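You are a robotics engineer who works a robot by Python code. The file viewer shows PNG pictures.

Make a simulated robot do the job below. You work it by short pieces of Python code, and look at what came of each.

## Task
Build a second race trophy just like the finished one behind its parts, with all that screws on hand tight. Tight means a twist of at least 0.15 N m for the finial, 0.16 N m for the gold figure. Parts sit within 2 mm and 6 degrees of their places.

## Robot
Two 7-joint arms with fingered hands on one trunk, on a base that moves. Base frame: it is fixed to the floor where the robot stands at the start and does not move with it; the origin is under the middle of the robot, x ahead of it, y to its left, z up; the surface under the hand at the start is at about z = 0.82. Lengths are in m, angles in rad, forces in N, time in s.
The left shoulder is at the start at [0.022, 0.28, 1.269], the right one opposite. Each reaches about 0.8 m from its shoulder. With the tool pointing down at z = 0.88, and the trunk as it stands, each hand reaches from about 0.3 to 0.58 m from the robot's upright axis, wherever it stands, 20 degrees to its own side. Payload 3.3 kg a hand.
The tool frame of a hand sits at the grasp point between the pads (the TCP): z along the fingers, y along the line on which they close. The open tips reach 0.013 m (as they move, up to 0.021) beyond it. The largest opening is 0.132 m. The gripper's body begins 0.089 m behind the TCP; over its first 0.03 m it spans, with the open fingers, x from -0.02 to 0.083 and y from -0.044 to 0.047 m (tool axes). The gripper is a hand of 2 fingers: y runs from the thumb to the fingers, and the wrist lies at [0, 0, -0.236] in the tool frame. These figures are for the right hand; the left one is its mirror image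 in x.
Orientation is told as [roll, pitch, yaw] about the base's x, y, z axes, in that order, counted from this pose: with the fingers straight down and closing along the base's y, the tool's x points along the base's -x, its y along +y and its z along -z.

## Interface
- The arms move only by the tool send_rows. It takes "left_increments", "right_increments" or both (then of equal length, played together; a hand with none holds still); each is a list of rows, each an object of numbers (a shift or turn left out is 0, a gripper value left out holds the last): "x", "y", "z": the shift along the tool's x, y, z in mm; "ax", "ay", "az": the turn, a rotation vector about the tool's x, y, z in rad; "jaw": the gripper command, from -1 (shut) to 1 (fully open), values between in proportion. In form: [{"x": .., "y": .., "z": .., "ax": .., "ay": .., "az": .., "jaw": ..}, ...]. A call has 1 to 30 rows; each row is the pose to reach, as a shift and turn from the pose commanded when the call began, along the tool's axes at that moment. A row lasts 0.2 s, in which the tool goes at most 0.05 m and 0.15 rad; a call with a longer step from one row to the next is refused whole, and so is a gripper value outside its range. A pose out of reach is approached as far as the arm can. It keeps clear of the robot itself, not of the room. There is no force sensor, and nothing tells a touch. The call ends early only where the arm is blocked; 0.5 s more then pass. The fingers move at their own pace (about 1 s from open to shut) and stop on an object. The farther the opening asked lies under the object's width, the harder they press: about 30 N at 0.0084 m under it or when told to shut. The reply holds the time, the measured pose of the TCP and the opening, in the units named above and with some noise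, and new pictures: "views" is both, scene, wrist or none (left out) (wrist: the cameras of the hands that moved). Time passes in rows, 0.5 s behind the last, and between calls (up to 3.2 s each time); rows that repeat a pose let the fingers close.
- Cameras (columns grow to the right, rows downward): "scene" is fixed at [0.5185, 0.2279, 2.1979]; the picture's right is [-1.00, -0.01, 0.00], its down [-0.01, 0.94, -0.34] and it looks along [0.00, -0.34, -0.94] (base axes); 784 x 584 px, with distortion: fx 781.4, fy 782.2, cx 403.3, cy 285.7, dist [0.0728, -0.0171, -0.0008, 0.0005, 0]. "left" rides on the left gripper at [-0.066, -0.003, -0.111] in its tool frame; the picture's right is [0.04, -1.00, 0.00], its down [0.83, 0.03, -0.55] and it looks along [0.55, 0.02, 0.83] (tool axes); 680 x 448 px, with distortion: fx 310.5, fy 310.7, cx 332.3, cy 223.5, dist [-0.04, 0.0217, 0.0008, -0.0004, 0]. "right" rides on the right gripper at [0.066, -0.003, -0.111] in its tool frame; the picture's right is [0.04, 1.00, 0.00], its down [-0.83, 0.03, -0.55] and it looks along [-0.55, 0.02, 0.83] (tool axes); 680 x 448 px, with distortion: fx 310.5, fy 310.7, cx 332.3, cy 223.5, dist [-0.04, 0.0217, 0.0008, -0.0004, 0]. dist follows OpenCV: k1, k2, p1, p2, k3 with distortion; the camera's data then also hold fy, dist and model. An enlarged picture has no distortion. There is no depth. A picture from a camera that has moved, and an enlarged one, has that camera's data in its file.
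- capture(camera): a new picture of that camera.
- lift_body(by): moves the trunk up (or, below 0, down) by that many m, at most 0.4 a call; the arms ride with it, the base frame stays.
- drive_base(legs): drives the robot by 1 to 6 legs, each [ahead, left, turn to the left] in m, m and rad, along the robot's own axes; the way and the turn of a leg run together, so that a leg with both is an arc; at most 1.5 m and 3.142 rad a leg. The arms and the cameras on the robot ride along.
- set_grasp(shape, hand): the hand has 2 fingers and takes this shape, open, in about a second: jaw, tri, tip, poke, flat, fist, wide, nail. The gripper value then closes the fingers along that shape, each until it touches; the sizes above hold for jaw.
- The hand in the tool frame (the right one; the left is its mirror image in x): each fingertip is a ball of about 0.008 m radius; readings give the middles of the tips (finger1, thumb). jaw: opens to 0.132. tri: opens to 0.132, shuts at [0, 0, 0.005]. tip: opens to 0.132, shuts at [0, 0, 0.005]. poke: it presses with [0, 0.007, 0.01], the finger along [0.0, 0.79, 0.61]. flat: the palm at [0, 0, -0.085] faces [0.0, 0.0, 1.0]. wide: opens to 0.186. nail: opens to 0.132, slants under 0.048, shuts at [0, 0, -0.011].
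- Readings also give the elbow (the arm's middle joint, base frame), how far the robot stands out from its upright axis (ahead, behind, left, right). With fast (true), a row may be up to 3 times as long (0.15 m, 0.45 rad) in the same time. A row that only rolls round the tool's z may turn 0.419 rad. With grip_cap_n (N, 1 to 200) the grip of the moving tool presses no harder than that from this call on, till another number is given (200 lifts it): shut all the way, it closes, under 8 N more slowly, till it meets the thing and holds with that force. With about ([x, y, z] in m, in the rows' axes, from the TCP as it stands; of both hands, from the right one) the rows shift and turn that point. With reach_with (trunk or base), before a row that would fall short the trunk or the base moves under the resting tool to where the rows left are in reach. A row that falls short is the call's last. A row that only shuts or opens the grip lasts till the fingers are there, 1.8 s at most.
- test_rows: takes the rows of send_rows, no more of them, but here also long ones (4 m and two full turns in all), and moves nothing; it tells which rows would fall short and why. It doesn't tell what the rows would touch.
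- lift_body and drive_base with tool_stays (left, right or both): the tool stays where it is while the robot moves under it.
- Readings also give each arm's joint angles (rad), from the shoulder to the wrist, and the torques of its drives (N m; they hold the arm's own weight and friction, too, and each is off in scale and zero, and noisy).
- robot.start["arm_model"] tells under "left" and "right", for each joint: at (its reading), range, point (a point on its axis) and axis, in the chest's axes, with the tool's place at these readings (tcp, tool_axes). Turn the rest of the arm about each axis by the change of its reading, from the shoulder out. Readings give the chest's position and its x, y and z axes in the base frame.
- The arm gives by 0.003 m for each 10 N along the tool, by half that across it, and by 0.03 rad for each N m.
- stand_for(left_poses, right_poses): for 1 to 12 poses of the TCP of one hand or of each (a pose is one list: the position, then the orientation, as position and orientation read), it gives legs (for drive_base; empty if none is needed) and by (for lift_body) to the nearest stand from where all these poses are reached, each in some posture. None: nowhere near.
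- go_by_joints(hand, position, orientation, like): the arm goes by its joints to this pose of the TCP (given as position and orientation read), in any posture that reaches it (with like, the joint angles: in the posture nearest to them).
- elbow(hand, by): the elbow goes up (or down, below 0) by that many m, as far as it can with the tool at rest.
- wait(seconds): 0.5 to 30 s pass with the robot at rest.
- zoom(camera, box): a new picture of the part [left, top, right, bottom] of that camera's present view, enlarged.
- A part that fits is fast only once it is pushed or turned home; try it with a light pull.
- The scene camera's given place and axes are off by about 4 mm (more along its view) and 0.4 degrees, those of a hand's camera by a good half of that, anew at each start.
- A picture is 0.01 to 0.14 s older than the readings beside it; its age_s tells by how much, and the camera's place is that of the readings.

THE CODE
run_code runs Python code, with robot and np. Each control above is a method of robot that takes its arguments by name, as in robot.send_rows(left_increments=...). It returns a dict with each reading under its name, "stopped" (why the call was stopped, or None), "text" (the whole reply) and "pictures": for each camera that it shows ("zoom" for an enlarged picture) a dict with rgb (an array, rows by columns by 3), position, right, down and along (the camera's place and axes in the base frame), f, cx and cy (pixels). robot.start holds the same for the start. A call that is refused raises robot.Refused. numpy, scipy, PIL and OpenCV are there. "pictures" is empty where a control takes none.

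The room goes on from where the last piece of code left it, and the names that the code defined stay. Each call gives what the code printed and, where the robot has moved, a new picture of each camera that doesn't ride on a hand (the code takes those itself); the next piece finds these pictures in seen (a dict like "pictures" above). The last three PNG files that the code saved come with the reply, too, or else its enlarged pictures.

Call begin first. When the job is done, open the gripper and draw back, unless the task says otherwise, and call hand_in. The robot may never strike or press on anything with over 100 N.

Request:
begin()

```text
The code runs in /workdir/runs/start0.
time_s: 0.0
left_position: [0.2793, -0.0518, 1.2391]
left_orientation: [0.002, 0.001, 0.001]
left_gripper_width: 0.1319
left_shape: jaw
left_fingertips: [[0.0007, 0.0743, 0.0047], [0.0004, -0.0753, 0.0049]]
left_joint angles: [2.82, -0.326, -2.119, 1.374, -0.457, 1.295, -0.962]
left_joint torques: [5.99, 11.95, 1.51, -2.95, 0.02, -0.07, 0.06]
left_elbow: [0.1197, 0.1631, 1.5186]
right_position: [0.3198, -0.4442, 1.1064]
right_orientation: [-0.001, 0.002, 0.001]
right_gripper_width: 0.1318
right_shape: jaw
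right_fingertips: [[-0.0002, 0.074, 0.0055], [0.0003, -0.0738, 0.0049]]
right_joint angles: [-0.337, 2.272, 0.375, 1.955, -1.236, 0.571, 0.74]
right_joint torques: [6.31, 10.28, 3.34, -2.93, 0.04, 0.02, -0.03]
right_elbow: [0.1129, -0.4972, 1.443]
trunk travel left (down, up): [-0.55, 0.211]
robot x, y, heading: [-0.0027, 0.0012, -0.006]
stands out: [0.371, 0.28, 0.343, 0.576]
chest position: [0.0067, -0.0039, 1.2684]
chest axes: [[0.9999, 0.0, -0.0131], [0.0, 1.0, 0.0024], [0.0131, -0.0024, 0.9999]]
at 0 s; pictures: scene
```

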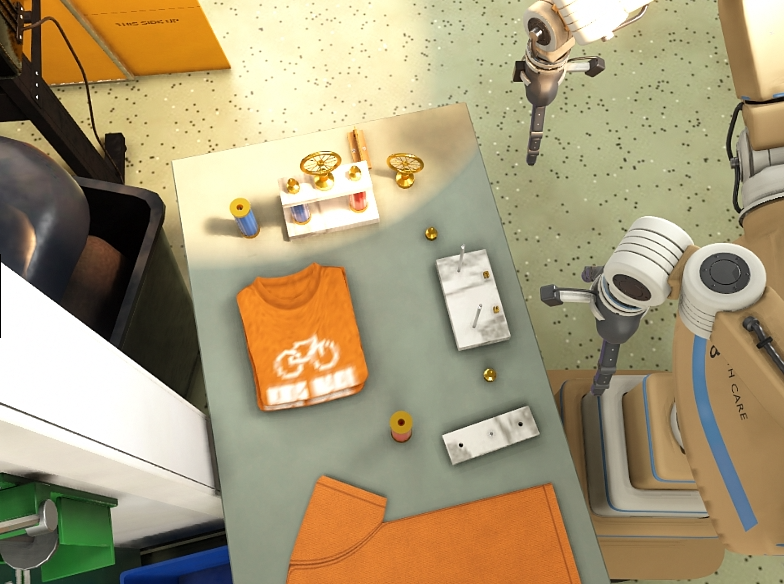

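```python
import numpy as np, cv2
from PIL import Image
print(robot.start.keys())
print({k:v for k,v in robot.start['pictures']['scene'].items() if k!='rgb'})
print(robot.start['arm_model'])
def save(p,name): Image.fromarray(p['rgb']).save(name)
r=robot.zoom(camera='scene',box=[220,110,440,260]); save(r['pictures']['zoom'],'a.png')
print({k:v for k,v in r['pictures']['zoom'].items() if k!='rgb'}, r['pictures']['zoom']['rgb'].shape)
Z1=r['pictures']['zoom']
r=robot.zoom(camera='scene',box=[380,215,560,360]); save(r['pictures']['zoom'],'b.png');Z2=r['pictures']['zoom']
r=robot.zoom(camera='scene',box=[380,345,560,480]); save(r['pictures']['zoom'],'c.png');Z3=r['pictures']['zoom']
print(r['text'])
```

```text
dict_keys(['stopped', 'text', 'time_s', 'left_position', 'left_orientation', 'left_gripper_width', 'left_shape', 'left_fingertips', 'left_joint angles', 'left_joint torques', 'left_elbow', 'right_position', 'right_orientation', 'right_gripper_width', 'right_shape', 'right_fingertips', 'right_joint angles', 'right_joint torques', 'right_elbow', 'trunk travel left (down, up)', 'robot x, y, heading', 'stands out', 'chest position', 'chest axes', 'pictures', 'arm_model'])
{'position': array([0.5185, 0.2279, 2.1979]), 'right': array([-1.    , -0.0059,  0.    ]), 'down': array([-0.0056,  0.9412, -0.3378]), 'along': array([ 0.002 , -0.3378, -0.9412]), 'f': 781.4, 'cx': 403.3, 'cy': 285.7, 'fy': 782.2, 'dist': array([ 0.0728, -0.0171, -0.0008,  0.0005,  0.    ]), 'model': 'radial', 'age_s': 0.035}
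{'left': {'at': [2.82132, -0.32568, -2.11866, 1.37323, -0.45728, 1.29486, -0.9622], 'range': [[-1.15192, 2.96706], [-0.40143, 2.56563], [-2.56563, 2.56563], [0.03491, 2.51327], [-1.46608, 1.46608], [-2.00713, 2.00713], [-3.00197, 3.00197]], 'point': [[0.0168, 0.2172, 0.0004], [0.0168, 0.2832, 0.0002], [0.0426, 0.2555, 0.0789], [0.1146, 0.1678, 0.2507], [0.2115, -0.0062, 0.2314], [0.2676, -0.0451, 0.213], [0.2684, -0.0453, 0.158]], 'axis': [[0.0, -1.0, 0.0024], [-0.9499, 0.0008, 0.3124], [-0.296, 0.3179, -0.9008], [0.863, 0.4931, -0.1096], [-0.2099, 0.1528, -0.9657], [0.5715, 0.8206, 0.0056], [-0.0141, 0.003, 0.9999]], 'slides': [False, False, False, False, False, False, False], 'tcp': [0.271, -0.0458, -0.0233], 'tool_axes': [[-0.9999, -0.0002, -0.0141], [-0.0001, 1.0, -0.003], [0.0141, -0.003, -0.9999]]}, 'right': {'at': [-0.3372, 2.2719, 0.37472, 1.95494, -1.23499, 0.57107, 0.74072], 'range': [[-1.15192, 2.96706], [-0.40143, 2.56563], [-2.56563, 2.56563], [0.03491, 2.51327], [-1.46608, 1.46608], [-2.00713, 2.00713], [-3.00197, 3.00197]], 'point': [[0.0168, -0.2111, 0.0014], [0.0168, -0.2772, 0.0016], [0.0353, -0.3438, 0.055], [0.1059, -0.4926, 0.1783], [0.2843, -0.4102, 0.1409], [0.3109, -0.4387, 0.0818], [0.3117, -0.4389, 0.0268]], 'axis': [[0.0, -1.0, 0.0024], [-0.9445, 0.0008, 0.3284], [0.2118, -0.7627, 0.6111], [-0.1122, 0.6021, 0.7905], [0.5602, -0.6187, 0.5508], [0.7378, 0.6749, 0.0076], [0.0139, -0.004, -0.9999]], 'slides': [False, False, False, False, False, False, False], 'tcp': [0.3142, -0.4396, -0.1545], 'tool_axes': [[-0.9999, -0.0001, -0.0139], [-0.0001, 1.0, -0.004], [0.0139, -0.004, -0.9999]]}}
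{'position': array([0.5185, 0.2279, 2.1979]), 'right': array([-1.    , -0.0059,  0.    ]), 'down': array([-0.0056,  0.9412, -0.3378]), 'along': array([ 0.002 , -0.3378, -0.9412]), 'f': 2794.3, 'cx': 652.9, 'cy': 650.5, 'age_s': 0.035} (585, 784, 3)
4.35 times; it has an f, cx and cy of its own
at 0 s; pictures: a.png, b.png, c.png
```

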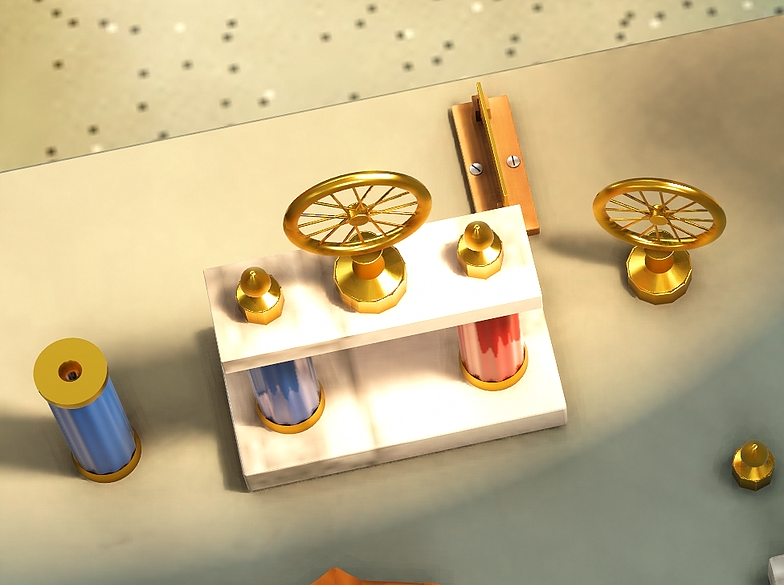

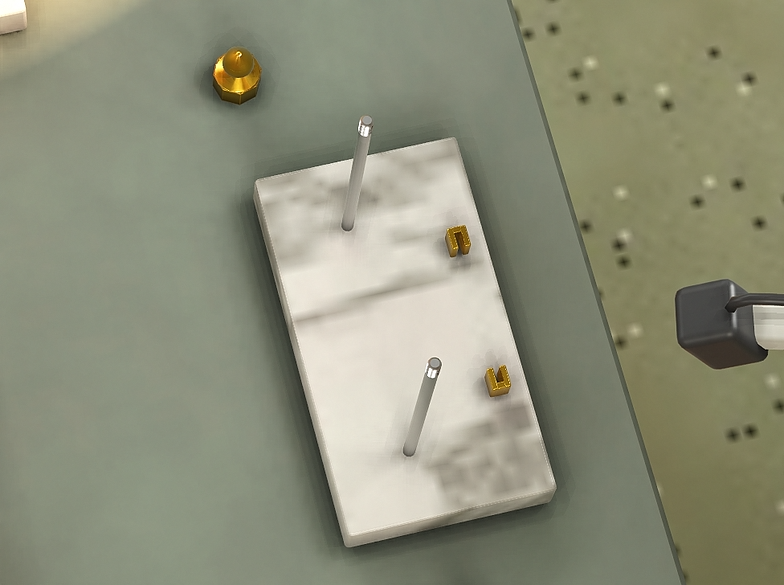

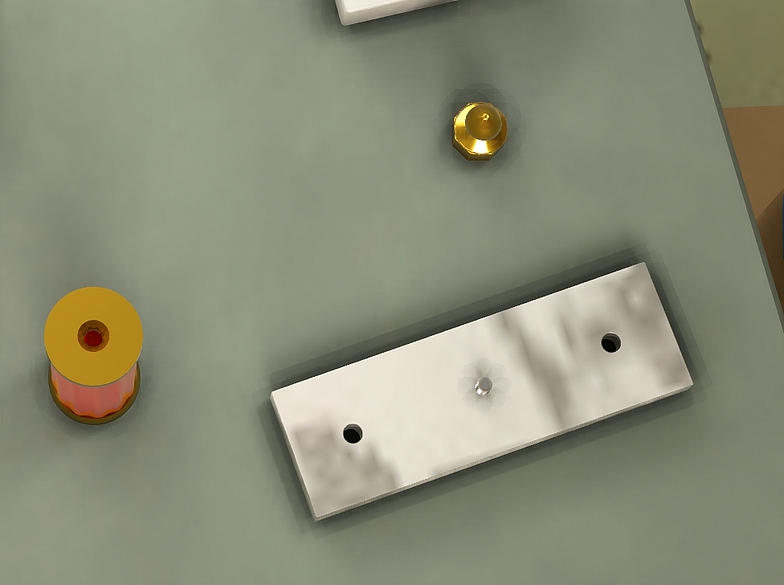

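```python
from scipy.spatial.transform import Rotation as Rot
def ray(p,u,v):
    if 'dist' in p and p.get('dist') is not None:
        K=np.array([[p['f'],0,p['cx']],[0,p.get('fy',p['f']),p['cy']],[0,0,1]])
        x,y=cv2.undistortPoints(np.array([[[u,v]]],float),K,np.array(p['dist'],float))[0,0]
    else:
        x=(u-p['cx'])/p['f']; y=(v-p['cy'])/p.get('fy',p['f'])
    d=np.array(p['along'])+x*np.array(p['right'])+y*np.array(p['down'])
    return np.array(p['position']),d/np.linalg.norm(d)
def atz(p,u,v,z):
    o,d=ray(p,u,v); return o+d*(z-o[2])/d[2]
def proj(p,X):
    X=np.atleast_2d(X)-np.array(p['position'])
    c=np.stack([X@p['right'],X@p['down'],X@p['along']],1)
    K=np.array([[p['f'],0,p['cx']],[0,p.get('fy',p['f']),p['cy']],[0,0,1]])
    D=np.array(p['dist'],float) if p.get('dist') is not None else np.zeros(5)
    return cv2.projectPoints(c,np.zeros(3),np.zeros(3),K,D)[0][:,0]
def tri(obs):
    A=np.zeros((3,3));b=np.zeros(3);rs=[]
    for p,u,v in obs:
        o,d=ray(p,u,v);M=np.eye(3)-np.outer(d,d);A+=M;b+=M@o;rs.append((o,M))
    X=np.linalg.solve(A,b)
    return X,[round(np.linalg.norm(M@(X-o))*1000,2) for o,M in rs]
np.set_printoptions(precision=4,suppress=True)
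S0=robot.start['pictures']['scene']
for n,(p,u,v,z) in dict(blue=(Z1,108,460,.82),fig=(Z1,659,285,.82),fin1=(Z1,752,472,.82),holder=(Z1,495,165,.83),troA=(Z1,250,490,.82),troB=(Z1,565,423,.82),
  rodA=(Z2,347,227,.84),rodB=(Z2,409,452,.84),clipA=(Z2,457,248,.84),clipB=(Z2,497,388,.84),b1=(Z2,256,180,.84),b2=(Z2,456,138,.84),b3=(Z2,556,487,.84),b4=(Z2,348,535,.84),
  fin2=(Z3,479,135,.82),red=(Z3,95,385,.82),h1=(Z3,352,433,.83),h2=(Z3,611,342,.83),
  t1=(S0,172,160,.82),t2=(S0,466,102,.82),t3=(S0,606,583,.82),t4=(S0,232,583,.82)).items():
    print(n,atz(p,u,v,z))
a=robot.capture(camera='left');save(a['pictures']['left'],'a.png')
b=robot.capture(camera='right');save(b['pictures']['right'],'b.png')
print({k:v for k,v in b['pictures']['right'].items() if k!='rgb'})
```

```text
blue [ 0.8147 -0.3736  0.82  ]
fig [ 0.5193 -0.4801  0.82  ]
fin1 [ 0.4689 -0.3686  0.82  ]
holder [ 0.6107 -0.5487  0.83  ]
troA [ 0.7375 -0.3566  0.82  ]
troB [ 0.5696 -0.3968  0.82  ]
rodA [ 0.4187 -0.2884  0.84  ]
rodB [ 0.3928 -0.1806  0.84  ]
clipA [ 0.3684 -0.2783  0.84  ]
clipB [ 0.3524 -0.211   0.84  ]
b1 [ 0.4604 -0.3114  0.84  ]
b2 [ 0.3673 -0.3329  0.84  ]
b3 [ 0.3276 -0.1647  0.84  ]
b4 [ 0.4209 -0.142   0.84  ]
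fin2 [ 0.3649 -0.0953  0.82  ]
red [0.5229 0.0084 0.82  ]
h1 [0.4204 0.0284 0.83  ]
h2 [ 0.3156 -0.0084  0.83  ]
t1 [ 0.9791 -0.5268  0.82  ]
t2 [ 0.3962 -0.6641  0.82  ]
t3 [0.1884 0.2455 0.82  ]
t4 [0.7979 0.2499 0.82  ]
{'position': array([ 0.2546, -0.4481,  1.2168]), 'right': array([-0.0422,  0.9991,  0.0011]), 'down': array([0.8345, 0.0347, 0.55  ]), 'along': array([ 0.5494,  0.0241, -0.8352]), 'f': 310.5, 'cx': 332.3, 'cy': 223.5, 'fy': 310.7, 'dist': array([-0.04  ,  0.0217,  0.0008, -0.0004,  0.    ]), 'model': 'radial', 'age_s': 0.021}
at 0 s; pictures: a.png, b.png
```

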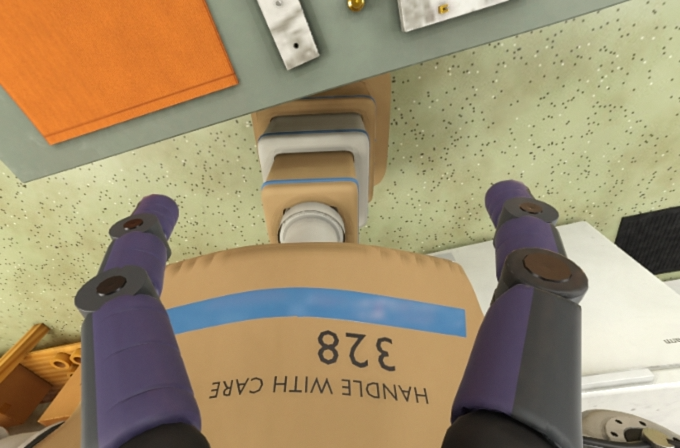

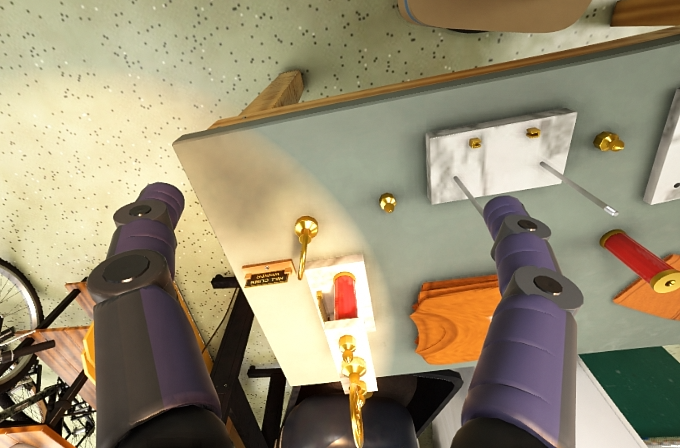

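```python
def saver(p,name): Image.fromarray(p['rgb'][::-1,::-1]).save(name)
R1=b['pictures']['right']
r=robot.zoom(camera='right',box=[230,200,410,440]); saver(r['pictures']['zoom'],'a.png');ZR1=r['pictures']['zoom']
r=robot.zoom(camera='right',box=[410,90,640,240]); saver(r['pictures']['zoom'],'b.png');ZR2=r['pictures']['zoom']
r=robot.zoom(camera='right',box=[230,240,330,310]); saver(r['pictures']['zoom'],'c.png');ZR3=r['pictures']['zoom']
print(r.keys())
for i in range(6):
    r=robot.wait(seconds=0.5); print(r['time_s'],r['right_position'],r['right_orientation'],r['right_joint torques'],r['right_joint angles'])
import time
```

```text
dict_keys(['stopped', 'text', '6.37 times; it has an f, cx and cy of its own', 'pictures'])
0.5 [0.3202, -0.4445, 1.1067] [0.001, 0.004, 0.001] [6.45, 10.58, 3.46, -2.67, 0.0, 0.02, -0.02] [-0.339, 2.272, 0.375, 1.951, -1.236, 0.574, 0.737]
1.0 [0.3202, -0.4445, 1.1067] [0.001, 0.004, 0.001] [6.34, 10.19, 3.35, -2.89, 0.02, 0.0, -0.04] [-0.339, 2.272, 0.374, 1.951, -1.236, 0.574, 0.737]
1.5 [0.3201, -0.4444, 1.1067] [0.001, 0.004, 0.001] [6.43, 10.06, 3.5, -2.86, 0.0, -0.01, -0.04] [-0.339, 2.272, 0.374, 1.951, -1.236, 0.574, 0.738]
2.0 [0.3201, -0.4444, 1.1067] [0.001, 0.004, 0.001] [6.37, 10.23, 3.34, -3.03, 0.02, 0.01, -0.05] [-0.339, 2.272, 0.374, 1.951, -1.236, 0.574, 0.738]
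2.5 [0.3201, -0.4444, 1.1067] [0.001, 0.004, 0.001] [6.39, 10.23, 3.46, -2.87, 0.02, 0.03, -0.05] [-0.339, 2.272, 0.374, 1.951, -1.236, 0.574, 0.738]
3.1 [0.3201, -0.4444, 1.1067] [0.001, 0.004, 0.001] [6.43, 9.99, 3.55, -2.85, 0.02, 0.01, -0.03] [-0.339, 2.272, 0.374, 1.951, -1.236, 0.574, 0.738]
at 3 s; pictures: scene, a.png, b.png, c.png
```

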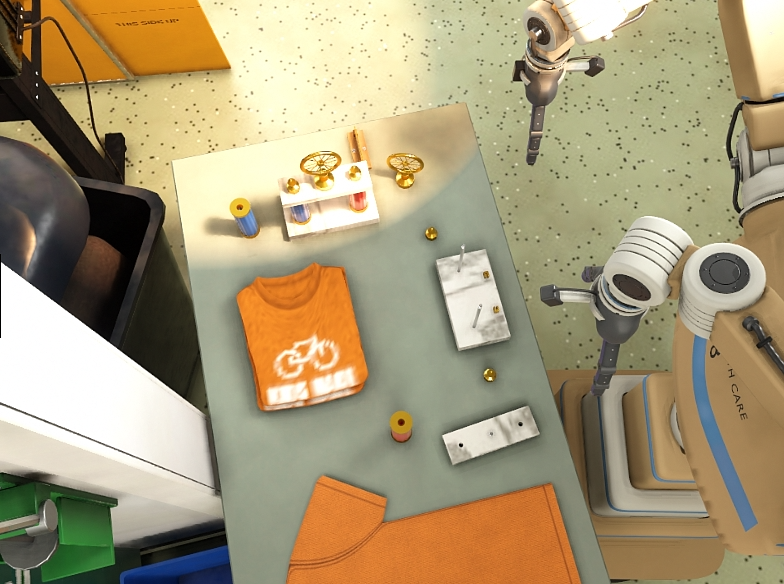

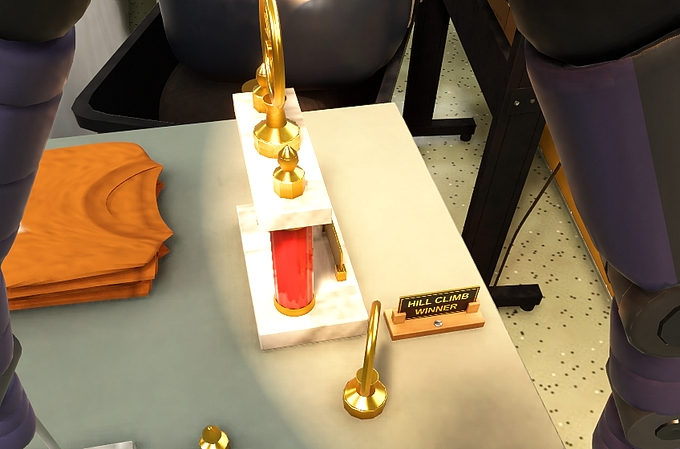

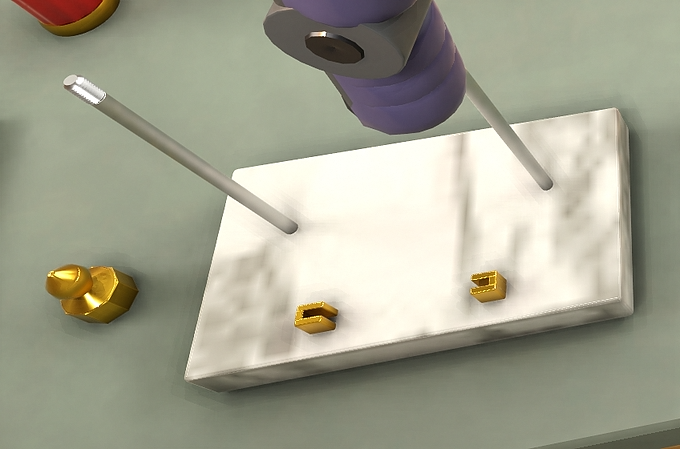

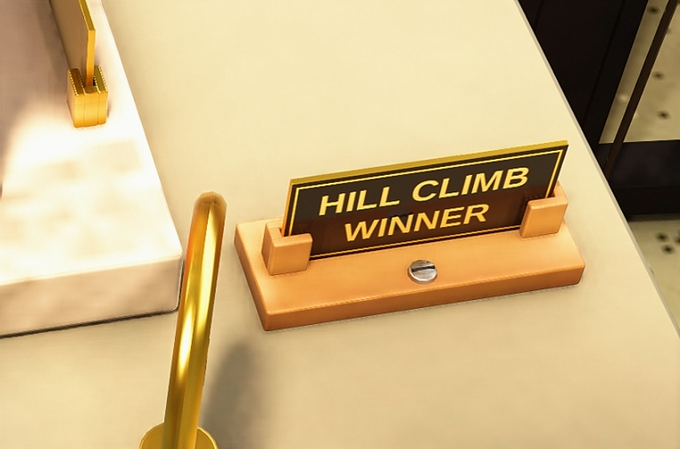

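```python
def flip(p):
    q=dict(p);H,W=p['rgb'].shape[:2]
    q['rgb']=np.ascontiguousarray(p['rgb'][::-1,::-1]);q['right']=-np.array(p['right']);q['down']=-np.array(p['down'])
    q['cx']=W-1-p['cx'];q['cy']=H-1-p['cy']
    if p.get('dist') is not None:
        d=np.array(p['dist'],float).copy();d[2]*=-1;d[3]*=-1;q['dist']=d
    return q
ZR1f,ZR2f,ZR3f=flip(ZR1),flip(ZR2),flip(ZR3)
R0=np.diag([-1.,1,-1])
def o2R(o): return Rot.from_euler('xyz',o).as_matrix()@R0
def R2o(R): return Rot.from_matrix(R@R0.T).as_euler('xyz')
ST=dict(robot.start)
def upd(r):
    for k,v in r.items():
        if k not in('pictures',): ST[k]=v
    if r.get('stopped'): print('STOPPED:',r['stopped'])
    return r
upd(r)
def pose(h): return np.array(ST[h+'_position']),o2R(ST[h+'_orientation'])
def mkrow(p0,Ra,p,R,jaw=None):
    d=Ra.T@(np.array(p)-p0)*1000;a=Rot.from_matrix(Ra.T@R).as_rotvec()
    row=dict(x=float(d[0]),y=float(d[1]),z=float(d[2]),ax=float(a[0]),ay=float(a[1]),az=float(a[2]))
    if jaw is not None: row['jaw']=float(jaw)
    return row
def interp(p0,Ra,p,R,step,astep):
    rv=Rot.from_matrix(Ra.T@R).as_rotvec()
    n=max(1,int(np.ceil(np.linalg.norm(p-p0)/step)),int(np.ceil(np.linalg.norm(rv)/astep)))
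    return [(p0+(p-p0)*i/n,Ra@Rot.from_rotvec(rv*i/n).as_matrix()) for i in range(1,n+1)]
def show(h):
    print(h,'t',ST['time_s'],'p',ST[h+'_position'],'o',ST[h+'_orientation'],'w',ST[h+'_gripper_width'],'q',ST[h+'_joint angles'],'tq',ST[h+'_joint torques'])
def goto(h,p=None,R=None,jaw=None,step=0.03,astep=0.12,**kw):
    p0,Ra=pose(h)
    p=p0 if p is None else np.array(p,float); R=Ra if R is None else R
    if np.shape(R)==(3,): R=o2R(R)
    W=interp(p0,Ra,p,R,step,astep)
    while W:
        c,W=W[:30],W[30:]
        r=upd(getattr(robot,'send_rows')(**{h+'_increments':[mkrow(p0,Ra,a,B,jaw) for a,B in c]},**kw))
        if r.get('stopped'): break
        p0,Ra=c[-1]
    return r
def test(h,poses):
    p0,Ra=pose(h)
    r=robot.test_rows(**{h+'_increments':[mkrow(p0,Ra,p,o2R(R) if np.shape(R)==(3,) else R) for p,R in poses]})
    print(r['text']);return r
def jw(w): return float(np.clip(w/0.132*2-1,-1,1))
for n,o in dict(rodBtop=[(Z2,434,363),(ZR2f,71,82)],rodBbase=[(Z2,409,451),(ZR2f,290,228)],rodAbase=[(Z2,347,226),(ZR2f,547,184)],
   c3=[(Z2,556,487),(ZR2f,185,378)],c2=[(Z2,456,138),(ZR2f,626,298)],c1=[(Z2,256,180),(ZR2f,618,107)],fin2=[(Z3,485,117),(ZR2f,49,274)],
   plateTL=[(Z1,497,205),(ZR3f,290,181)],plateTR=[(Z1,479,82),(ZR3f,567,142)],screw=[(Z1,514,161),(ZR3f,423,270)],
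   mfin=[(Z1,478,226),(ZR1f,287,146)],mtop=[(Z1,521,205),(ZR1f,331,209)],mtop2=[(Z1,541,296),(ZR1f,259,222)],
   fin1=[(Z1,756,443),(ZR1f,212,427)]).items():
    print(n,*tri(o))
print(robot.stand_for(right_poses=[[0.815,-0.374,0.88,0,0,0]])['text'])
print(robot.stand_for(right_poses=[[0.815,-0.374,0.88,0,-0.7,0]])['text'])
print(robot.stand_for(right_poses=[[0.61,-0.55,0.87,0,0,0]])['text'])
```

```text
rodBtop [ 0.3929 -0.1776  0.9741] [np.float64(1.38), np.float64(1.38)]
rodBbase [ 0.393  -0.177   0.8522] [np.float64(1.02), np.float64(1.02)]
rodAbase [ 0.4184 -0.2831  0.8528] [np.float64(1.52), np.float64(1.52)]
c3 [ 0.3291 -0.1612  0.8518] [np.float64(0.16), np.float64(0.16)]
c2 [ 0.3683 -0.328   0.8514] [np.float64(0.28), np.float64(0.28)]
c1 [ 0.4596 -0.3057  0.8514] [np.float64(1.68), np.float64(1.68)]
fin2 [ 0.366  -0.0929  0.8608] [np.float64(0.9), np.float64(0.9)]
plateTL [ 0.6062 -0.506   0.8575] [np.float64(2.37), np.float64(2.37)]
plateTR [ 0.6174 -0.5761  0.8638] [np.float64(4.19), np.float64(4.19)]
screw [ 0.5985 -0.5435  0.8361] [np.float64(3.9), np.float64(3.9)]
mfin [ 0.6054 -0.4169  0.9963] [np.float64(3.72), np.float64(3.72)]
mtop [ 0.5868 -0.4472  0.9619] [np.float64(3.81), np.float64(3.81)]
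mtop2 [ 0.5755 -0.3983  0.9588] [np.float64(4.11), np.float64(4.11)]
fin1 [ 0.4668 -0.365   0.8627] [np.float64(2.12), np.float64(2.12)]
legs: [[0.15, -0.225, 0.0], [0.0, 0.0, 1.047]]
by: -0.1
legs: [[0.075, -0.075, 0.0], [0.0, 0.0, 0.524]]
by: -0.1
legs: [[0.15, -0.225, 0.0]]
by: -0.1
at 3 s; pictures: scene
```

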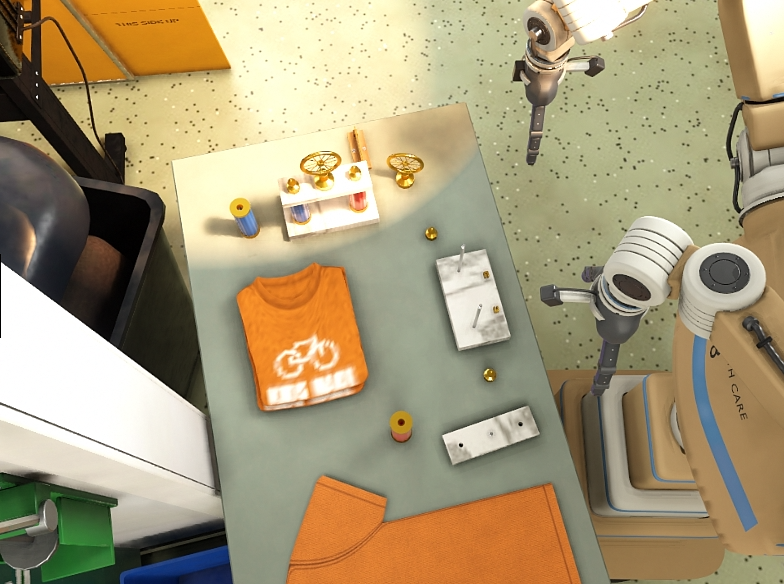

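```python
test('left',[([0.28,0.1,1.2],[0,0,0]),([0.28,0.33,1.15],[0,0,0])])
test('right',[([0.36,-0.26,1.05],[0,0,0.22])])
```

```text
every row is in reach
left fingertips at the last pose, as now bent (base frame): [[0.279, 0.405, 1.146], [0.279, 0.256, 1.146]]
every row is in reach
right fingertips at the last pose, as now bent (base frame): [[0.343, -0.187, 1.045], [0.375, -0.332, 1.046]]
at 3 s; pictures: scene
```

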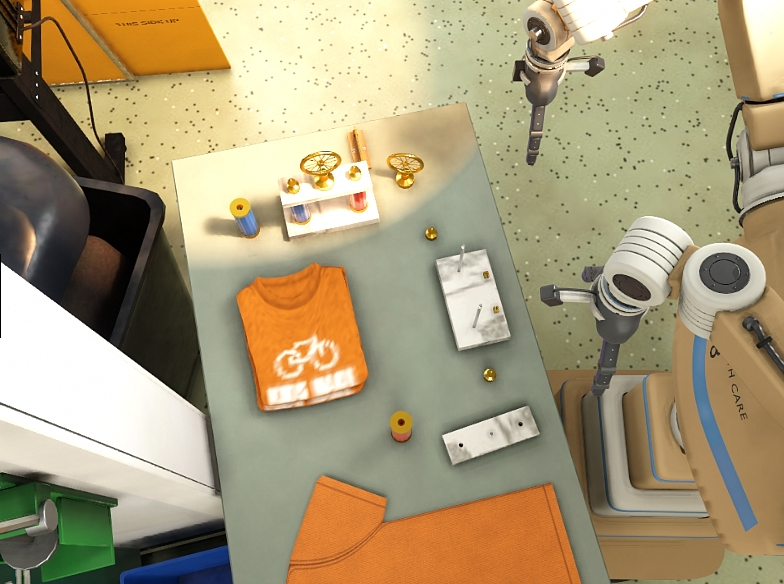

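```python
goto('left',[0.28,0.1,1.2],[0,0,0]);goto('left',[0.28,0.33,1.15],[0,0,0]);show('left')
goto('right',[0.34,-0.25,1.05],[0,0,0.22]);show('right')
P={}
def cap(h,name,f=None):
    p=robot.capture(camera=h)['pictures'][h]
    p=flip(p) if h!='scene' else p
    p['pose']=pose(h) if h!='scene' else None
    P[name]=p
    if f: save(p,f)
    return p
def zoom(h,box,name,f=None):
    # box in the flipped picture for hand cameras
    l,t,rr,bb=box
    if h!='scene': box=[679-rr,447-bb,679-l,447-t]
    p=robot.zoom(camera=h,box=[int(round(x)) for x in box])['pictures']['zoom']
    p=flip(p) if h!='scene' else p
    p['pose']=pose(h) if h!='scene' else None
    P[name]=p
    if f: save(p,f)
    return p
cap('right','s1','a.png')
print(ST['chest position'],ST['stands out'])
```

```text
left t 7.6 p [0.2801, 0.3326, 1.1465] o [-0.004, 0.003, 0.001] w 0.1319 q [2.745, 0.841, -2.262, 2.251, -1.34, 0.709, -1.911] tq [5.86, -7.26, 5.19, -1.0, 0.11, -0.14, 0.1]
right t 9.9 p [0.3405, -0.2506, 1.0507] o [-0.001, -0.004, 0.219] w 0.1318 q [-0.881, 2.555, 1.007, 2.114, -1.148, 0.387, 1.234] tq [8.53, 1.58, 3.42, -2.41, 0.04, 0.02, -0.06]
[0.0054, 0.0006, 1.2683] [0.38, 0.28, 0.556, 0.492]
at 10 s; pictures: scene, a.png
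```

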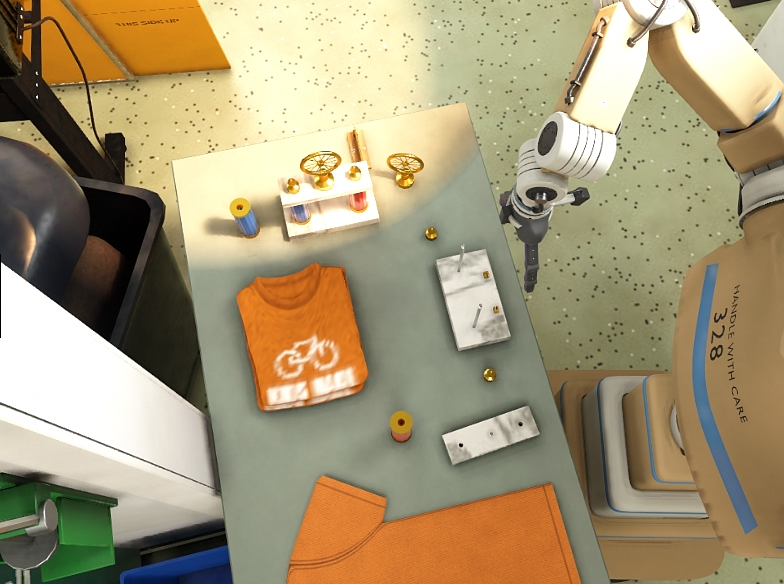

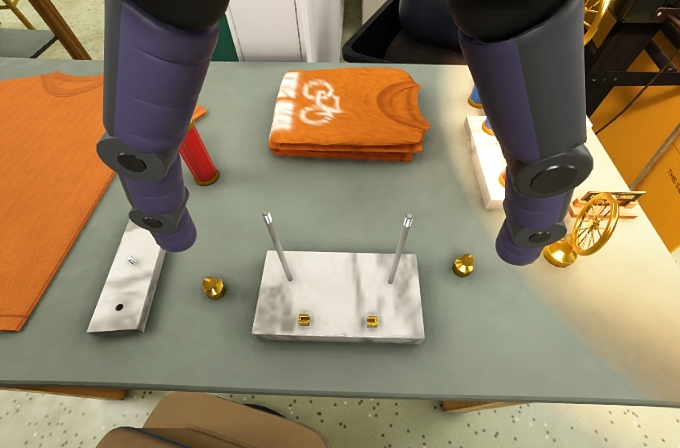

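```python
AM=robot.start['arm_model']
def fk(h,q,full=False):
    m=AM[h];T=np.eye(4);pts=[];axs=[]
    for i in range(7):
        a=np.array(m['axis'][i]);a=a/np.linalg.norm(a);pt=np.array(m['point'][i])
        pts.append(T[:3,:3]@pt+T[:3,3]);axs.append(T[:3,:3]@a)
        Ri=Rot.from_rotvec(a*(q[i]-m['at'][i])).as_matrix();Ti=np.eye(4);Ti[:3,:3]=Ri;Ti[:3,3]=pt-Ri@pt;T=T@Ti
    p=T[:3,:3]@np.array(m['tcp'])+T[:3,3];R=T[:3,:3]@np.array(m['tool_axes']).T
    return (p,R,np.array(pts),np.array(axs)) if full else (p,R)
def chest(): return np.array(ST['chest position']),np.array(ST['chest axes']).T
cp,cR=chest();p,R=fk('right',ST['right_joint angles']);print(cp+cR@p,R2o(cR@R),ST['right_position'],ST['right_orientation'])
zoom('right',[235,195,445,350],'s1z','a.png')
goto('right',[0.40,-0.25,1.06],[0,0,0.22+1.3]);show('right')
cap('right','s2','b.png')
def zoomat(h,pts,name,f=None,margin=15):
    p=cap(h,'_tmp');uv=proj(p,np.array(pts));lo=uv.min(0)-margin;hi=uv.max(0)+margin
    W,H=(784,584) if h=='scene' else (680,448)
    lo=np.maximum(lo,0);hi=np.minimum(hi,[W-1,H-1])
    return zoom(h,[lo[0],lo[1],hi[0],hi[1]],name,f)
BP=[[0.3929,-0.1776,0.974],[0.4184,-0.283,0.974],[0.329,-0.161,0.852],[0.368,-0.328,0.852],[0.46,-0.306,0.852],[0.421,-0.139,0.852]]
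zoomat('right',BP,'s2z','c.png')
```

```text
[ 0.338  -0.2477  1.0535] [-0.0012 -0.0082  0.2193] [0.3405, -0.2506, 1.0507] [-0.001, -0.004, 0.219]
right t 12.0 p [0.3843, -0.2502, 1.0577] o [0.005, -0.004, 1.23] w 0.1318 q [-1.105, 2.562, 1.286, 1.834, -1.442, 0.358, -0.003] tq [9.75, 1.99, 3.72, -1.64, 0.07, -0.01, -0.02]
at 12 s; pictures: scene, a.png, b.png, c.png
```

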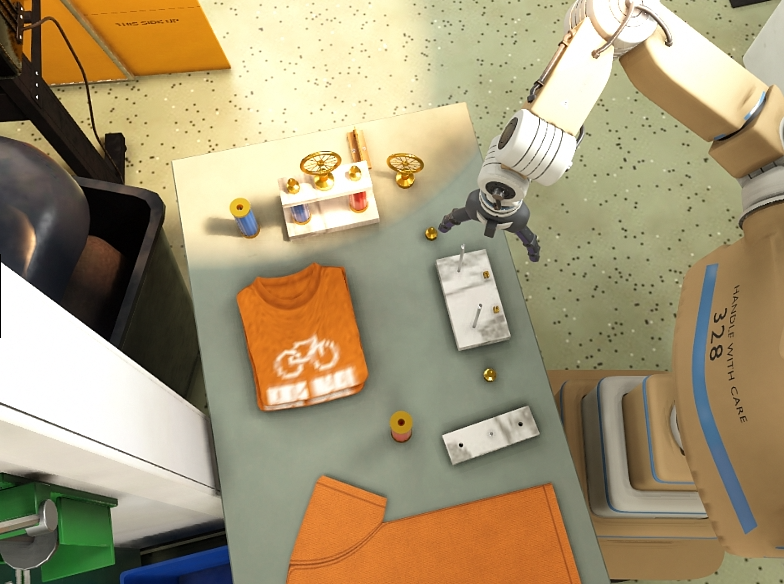

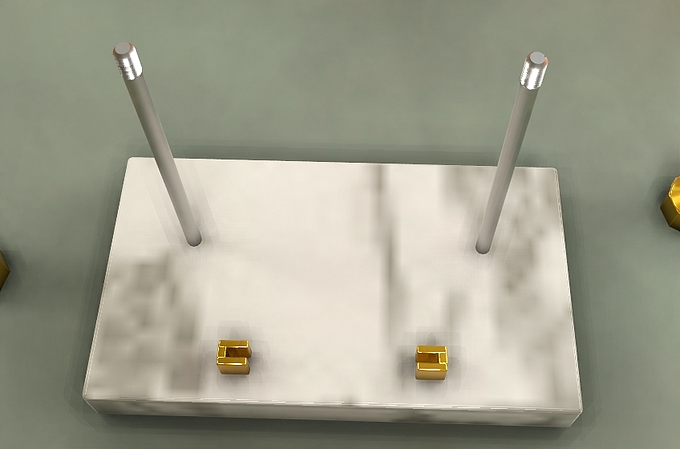

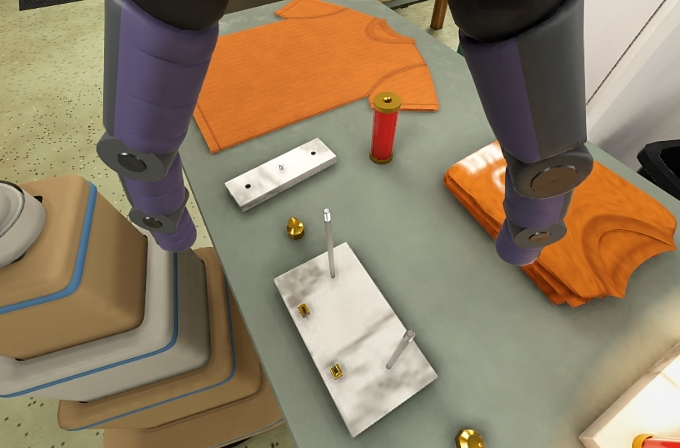

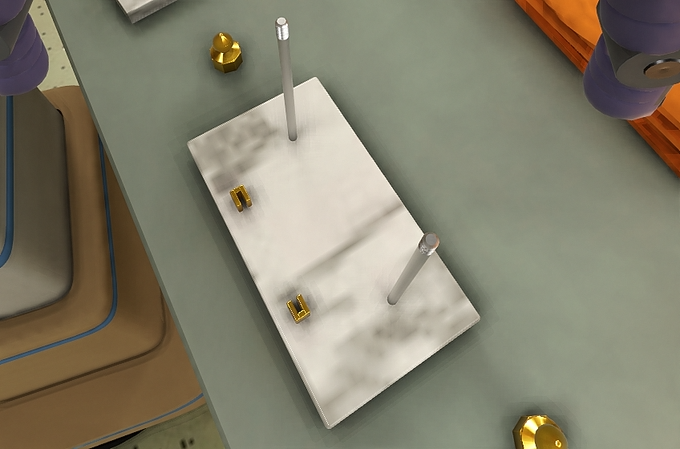

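```python
print(ST['text'][:600])
from scipy.optimize import minimize, least_squares
def fkfast(h,q):
    m=AMn[h];R=np.eye(3);t=np.zeros(3);pts=np.empty((7,3));axs=np.empty((7,3))
    for i in range(7):
        a=m['axis'][i];pt=m['point'][i];pts[i]=R@pt+t;axs[i]=R@a
        th=q[i]-m['at'][i];K=m['K'][i];Ri=np.eye(3)+np.sin(th)*K+(1-np.cos(th))*m['K2'][i]
        t=t+R@(pt-Ri@pt);R=R@Ri
    return R@m['tcp']+t,R@m['ta'],pts,axs
AMn={}
for h in AM:
    ax=np.array(AM[h]['axis']);ax/=np.linalg.norm(ax,axis=1)[:,None]
    K=[np.array([[0,-a[2],a[1]],[a[2],0,-a[0]],[-a[1],a[0],0]]) for a in ax]
    AMn[h]=dict(axis=ax,point=np.array(AM[h]['point']),at=np.array(AM[h]['at']),K=K,K2=[k@k for k in K],tcp=np.array(AM[h]['tcp']),ta=Rot.from_matrix(np.array(AM[h]['tool_axes']).T).as_matrix(),rng=np.array(AM[h]['range']))
def ik(h,p,R,q0,iters=60,center=0.0):
    q=np.array(q0,float);lo,hi=AMn[h]['rng'].T
    for it in range(iters):
        pp,RR,pts,axs=fkfast(h,q)
        e=np.r_[p-pp,0.3*Rot.from_matrix(R@RR.T).as_rotvec()]
        J=np.vstack([np.cross(axs,pp-pts).T,0.3*axs.T])
        Ji=J.T@np.linalg.inv(J@J.T+1e-5*np.eye(6));dq=Ji@e
        if center and it<iters-6:
            g=np.exp(-(q-lo)/0.15)-np.exp(-(hi-q)/0.15);g[6]=0;g=g/(np.abs(g).max()+1e-9)
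            dq+=(np.eye(7)-Ji@J)@g*center
        n=np.abs(dq).max()
        if n>0.3: dq*=0.3/n
        q=np.clip(q+dq,lo,hi)
        if not center and np.linalg.norm(e)<1e-5:break
    return q,np.linalg.norm(e),np.minimum(q-lo,hi-q)[:6].min()
q0=[-0.3,2.0,0.4,1.9,-1.0,0.6,0.7]
for dz in(-0.2,-0.3,-0.4,-0.5):
    print('dz',dz,' y=',np.arange(-0.6,0.11,0.1))
    for x in np.arange(0.25,0.66,0.05):
        s=''
        for y in np.arange(-0.6,0.11,0.1):
            q,e,m=ik('right',np.array([x,y,dz]),R0,q0,40,0.1)
            s+=('%6.2f'%m if e<1e-3 else '     -')
        print('%.2f'%x,s)
```

```text
time_s: 12.0
left_position: [0.2806, 0.3333, 1.1477]
left_orientation: [-0.004, 0.001, 0.001]
left_gripper_width: 0.1319
left_shape: jaw
left_fingertips: [[0.0007, 0.0743, 0.0047], [0.0004, -0.0753, 0.0049]]
left_joint angles: [2.749, 0.843, -2.26, 2.255, -1.34, 0.709, -1.909]
left_joint torques: [5.81, -6.99, 5.04, -1.66, 0.05, -0.01, 0.04]
left_elbow: [0.1219, 0.4812, 1.4564]
right_position: [0.3843, -0.2502, 1.0577]
right_orientation: [0.005, -0.004, 1.23]
right_gripper_width: 0.1318
right_shape: jaw
right_fingertips: [[-0.0002, 0.074, 0.0055], [0.0003, -0.0738, 0.0049]]
right_joint angles:
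dz -0.2  y= [-0.6 -0.5 -0.4 -0.3 -0.2 -0.1 -0.   0.1]
0.25   0.35  0.35  0.16  0.03     -     -     -     -
0.30   0.33  0.33  0.30  0.17     -     -     -     -
0.35   0.26  0.27  0.22  0.09     -     -     -     -
0.40   0.12  0.17  0.13  0.00     -     -     -     -
0.45   0.00     -     -     -     -     -     -     -
0.50      -     -     -     -     -     -     -     -
0.55      -     -     -     -     -     -     -     -
0.60      -     -     -     -     -     -     -     -
0.65      -     -     -     -     -     -     -     -
dz -0.3  y= [-0.6 -0.5 -0.4 -0.3 -0.2 -0.1 -0.   0.1]
0.25   0.53  0.45  0.18  0.06     -     -     -     -
0.30   0.48  0.46  0.35  0.13     -     -     -     -
0.35   0.27  0.34  0.24  0.06     -     -     -     -
0.40   0.07  0.17  0.13     -     -     -     -     -
0.45      -  0.02  0.00     -     -     -     -     -
0.50      -     -     -     -     -     -     -     -
0.55      -     -     -     -     -     -     -     -
0.60      -     -     -     -     -     -     -     -
0.65      -     -     -     -     -     -     -     -
dz -0.4  y= [-0.6 -0.5 -0.4 -0.3 -0.2 -0.1 -0.   0.1]
0.25   0.31  0.29  0.10     -     -     -     -     -
0.30   0.08  0.13  0.05     -     -     -     -     -
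0.35      -  0.01     -     -     -     -     -     -
0.40      -     -     -     -     -     -     -     -
0.45      -     -     -     -     -     -     -     -
0.50      -     -     -     -     -     -     -     -
0.55      -     -     -     -     -     -     -     -
0.60      -     -     -     -     -     -     -     -
0.65      -     -     -     -     -     -     -     -
dz -0.5  y= [-0.6 -0.5 -0.4 -0.3 -0.2 -0.1 -0.   0.1]
0.25      -     -     -     -     -     -     -     -
0.30      -     -     -     -     -     -     -     -
0.35      -     -     -     -     -     -     -     -
0.40      -     -     -     -     -     -     -     -
0.45      -     -     -     -     -     -     -     -
0.50      -     -     -     -     -     -     -     -
0.55      -     -     -     -     -     -     -     -
0.60      -     -     -     -     -     -     -     -
0.65      -     -     -     -     -     -     -     -
at 12 s; pictures: none, as the robot has not moved
```

```python
rng=np.random.default_rng(0)
def ikall(h,p,R,n=14):
    lo,hi=AMn[h]['rng'].T;out=[]
    for i in range(n):
        q,e,m=ik(h,p,R,rng.uniform(lo,hi),45,0.1)
        if e<1e-3: out.append((m,q))
    out.sort(key=lambda t:-t[0]);return out
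t0=time.time()
for dz in(-0.1,-0.2,-0.3):
    print('dz',dz,' y=',np.arange(-0.5,0.11,0.1))
    for x in np.arange(0.3,0.56,0.05):
        s=''
        for y in np.arange(-0.5,0.11,0.1):
            o=[]
            for qq in ([-0.3,2.0,0.4,1.9,-1.0,0.6,0.7],[2.8,0.2,-2.1,1.7,-0.6,1.0,0.0],[1.5,1.5,-1.3,1.9,-1.,0.6,0.]):
                q,e,m=ik('right',np.array([x,y,dz]),R0,qq,35,0.1)
                o.append('%.2f'%m if e<1e-3 else '  - ')
            s+=' |'+','.join(o)
        print('%.2f'%x,s)
print(time.time()-t0)
for m,q in ikall('right',np.array([0.35,-0.2,-0.2]),R0,30): print(round(m,2),q)
```

```text
dz -0.1  y= [-0.5 -0.4 -0.3 -0.2 -0.1 -0.   0.1]
0.30  |0.15,  - ,  -  |0.15,0.01,0.01 |0.09,0.20,0.20 |  - ,0.36,0.36 |  - ,0.43,0.43 |  - ,0.24,0.24 |  - ,  - ,  - 
0.35  |0.09,  - ,  -  |0.08,0.05,0.05 |0.00,0.21,0.21 |  - ,0.35,0.35 |  - ,0.44,0.44 |  - ,0.15,0.15 |  - ,  - ,  - 
0.40  |  - ,  - ,  -  |  - ,0.06,0.06 |  - ,0.19,0.19 |  - ,0.30,0.30 |  - ,0.35,0.35 |  - ,0.02,0.01 |  - ,  - ,  - 
0.45  |  - ,  - ,  -  |  - ,  - ,  -  |  - ,0.12,0.12 |  - ,0.19,0.19 |  - ,0.16,0.16 |  - ,  - ,  -  |  - ,  - ,  - 
0.50  |  - ,  - ,  -  |  - ,  - ,  -  |  - ,  - ,  -  |  - ,  - ,  -  |  - ,  - ,  -  |  - ,  - ,  -  |  - ,  - ,  - 
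0.55  |  - ,  - ,  -  |  - ,  - ,  -  |  - ,  - ,  -  |  - ,  - ,  -  |  - ,  - ,  -  |  - ,  - ,  -  |  - ,  - ,  - 
dz -0.2  y= [-0.5 -0.4 -0.3 -0.2 -0.1 -0.   0.1]
0.30  |0.33,  - ,  -  |0.30,0.09,0.09 |0.17,0.26,0.26 |  - ,0.30,0.30 |  - ,0.48,0.48 |  - ,0.22,0.23 |  - ,  - ,  - 
0.35  |0.27,0.03,0.03 |0.22,0.14,0.14 |0.09,0.28,0.28 |  - ,0.40,0.40 |  - ,0.47,0.47 |  - ,0.18,0.19 |  - ,  - ,  - 
0.40  |0.17,0.08,0.07 |0.12,0.17,0.17 |0.00,0.28,0.28 |  - ,0.37,0.37 |  - ,0.42,0.42 |  - ,0.09,0.09 |  - ,  - ,  - 
0.45  |  - ,0.07,0.07 |  - ,0.17,0.17 |  - ,0.26,0.26 |  - ,0.32,0.32 |  - ,0.32,0.32 |  - ,  - ,  -  |  - ,  - ,  - 
0.50  |  - ,  - ,  -  |  - ,0.04,0.04 |  - ,0.18,0.18 |  - ,0.20,0.20 |  - ,0.01,0.02 |  - ,  - ,  -  |  - ,  - ,  - 
0.55  |  - ,  - ,  -  |  - ,  - ,  -  |  - ,  - ,  -  |  - ,  - ,  -  |  - ,  - ,  -  |  - ,  - ,  -  |  - ,  - ,  - 
dz -0.3  y= [-0.5 -0.4 -0.3 -0.2 -0.1 -0.   0.1]
0.30  |0.46,0.09,0.01 |0.35,0.20,0.15 |0.13,0.28,0.28 |  - ,0.32,0.32 |  - ,0.47,0.47 |  - ,0.18,0.19 |  - ,  - ,  - 
0.35  |0.34,0.17,0.13 |0.24,0.24,0.23 |0.06,0.33,0.33 |  - ,0.41,0.41 |  - ,0.45,0.45 |  - ,0.16,0.17 |  - ,  - ,  - 
0.40  |0.17,0.22,0.20 |0.13,0.27,0.27 |  - ,0.34,0.34 |  - ,0.40,0.40 |  - ,0.42,0.42 |  - ,0.09,0.10 |  - ,  - ,  - 
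0.45  |0.02,0.23,0.20 |0.00,0.28,0.28 |  - ,0.33,0.33 |  - ,0.37,0.37 |  - ,0.34,0.34 |  - ,  - ,  -  |  - ,  - ,  - 
0.50  |  - ,  - ,  -  |  - ,0.25,0.22 |  - ,0.30,0.28 |  - ,0.32,0.30 |  - ,0.12,0.13 |  - ,  - ,  -  |  - ,  - ,  - 
0.55  |  - ,  - ,  -  |  - ,  - ,  -  |  - ,  - ,  -  |  - ,  - ,  -  |  - ,  - ,  -  |  - ,  - ,  -  |  - ,  - ,  - 
4.514492750167847
0.4 [ 2.2764  0.3965 -2.15    1.9798 -1.0634  0.488   1.5186]
0.4 [ 2.2764  0.3965 -2.15    1.9798 -1.0634  0.488   1.5186]
0.4 [ 2.2763  0.3965 -2.15    1.9798 -1.0634  0.488   1.5186]
0.1 [ 2.4606  0.2529 -2.4613  2.0096 -0.6953  0.5552  1.6104]
0.01 [ 2.5082  0.1949 -2.555   2.0167 -0.5709  0.5707  1.6432]
at 12 s; pictures: none, as the robot has not moved
```

```python
QU=[2.28,0.4,-2.15,1.98,-1.06,0.49,1.5]
for dz in(-0.35,-0.4,-0.45):
    print('dz',dz,' y=',np.arange(-0.6,0.11,0.1))
    for x in np.arange(0.3,0.61,0.05):
        s=''
        for y in np.arange(-0.6,0.11,0.1):
            q,e,m=ik('right',np.array([x,y,dz]),R0,QU,40,0.1)
            s+=('%6.2f'%m if e<1e-3 else '     -')
        print('%.2f'%x,s)
goto('right',[0.31,-0.36,1.13],[0,0,0.6]);show('right')
cp,cR=chest();q,e,m=ik('right',cR.T@(np.array([0.36,-0.2,1.13])-cp),cR.T@o2R([0,0,0.22]),QU,60,0.1);print(q,e,m)
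r=upd(robot.go_by_joints(hand='right',position=[0.36,-0.2,1.13],orientation=[0,0,0.22],like=q.tolist()));show('right');print(ST['right_elbow'])
```

```text
dz -0.35  y= [-0.6 -0.5 -0.4 -0.3 -0.2 -0.1 -0.   0.1]
0.30   0.21  0.21  0.27  0.34  0.39  0.45  0.17     -
0.35   0.26  0.27  0.31  0.36  0.41  0.44  0.15     -
0.40   0.28  0.30  0.33  0.37  0.41  0.41  0.07     -
0.45      -  0.30  0.33  0.36  0.39  0.33     -     -
0.50      -     -  0.30  0.33  0.34  0.06     -     -
0.55      -     -     -     -     -     -     -     -
0.60      -     -     -     -     -     -     -     -
dz -0.4  y= [-0.6 -0.5 -0.4 -0.3 -0.2 -0.1 -0.   0.1]
0.30   0.35  0.34  0.35  0.38  0.41  0.43  0.16     -
0.35   0.37  0.37  0.38  0.40  0.42  0.42  0.13     -
0.40   0.27  0.38  0.39  0.40  0.42  0.41  0.04     -
0.45      -  0.37  0.39  0.40  0.40  0.30     -     -
0.50      -     -  0.26  0.37  0.35     -     -     -
0.55      -     -     -     -     -     -     -     -
0.60      -     -     -     -     -     -     -     -
dz -0.45  y= [-0.6 -0.5 -0.4 -0.3 -0.2 -0.1 -0.   0.1]
0.30   0.48  0.47  0.44  0.43  0.43  0.41  0.15     -
0.35   0.47  0.46  0.45  0.44  0.44  0.42  0.11     -
0.40   0.10  0.45  0.45  0.45  0.44  0.39     -     -
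0.45      -  0.30  0.44  0.44  0.42  0.23     -     -
0.50      -     -  0.02  0.29  0.13     -     -     -
0.55      -     -     -     -     -     -     -     -
0.60      -     -     -     -     -     -     -     -
right t 13.7 p [0.31, -0.3603, 1.1272] o [-0.002, -0.012, 0.592] w 0.1318 q [-0.407, 2.32, 0.691, 2.142, -1.26, 0.616, 0.494] tq [6.23, 8.15, 3.31, -3.19, -0.02, 0.1, -0.06]
[ 2.4529  0.3615 -2.1684  1.8869 -1.0907  0.6919  1.2281] 2.387381568084678e-16 0.37536655792172424
Traceback (most recent call last):
  File "code10", line 13, in <module>
    r=upd(robot.go_by_joints(hand='right',position=[0.36,-0.2,1.13],orientation=[0,0,0.22],like=q.tolist()));show('right');print(ST['right_elbow'])
          ~~~~~~~~~~~~~~~~~~^^^^^^^^^^^^^^^^^^^^^^^^^^^^^^^^^^^^^^^^^^^^^^^^^^^^^^^^^^^^^^^^^^^^^^^^^^^^^^^
Refused: it found no way there; nothing moved
at 14 s; pictures: scene
```

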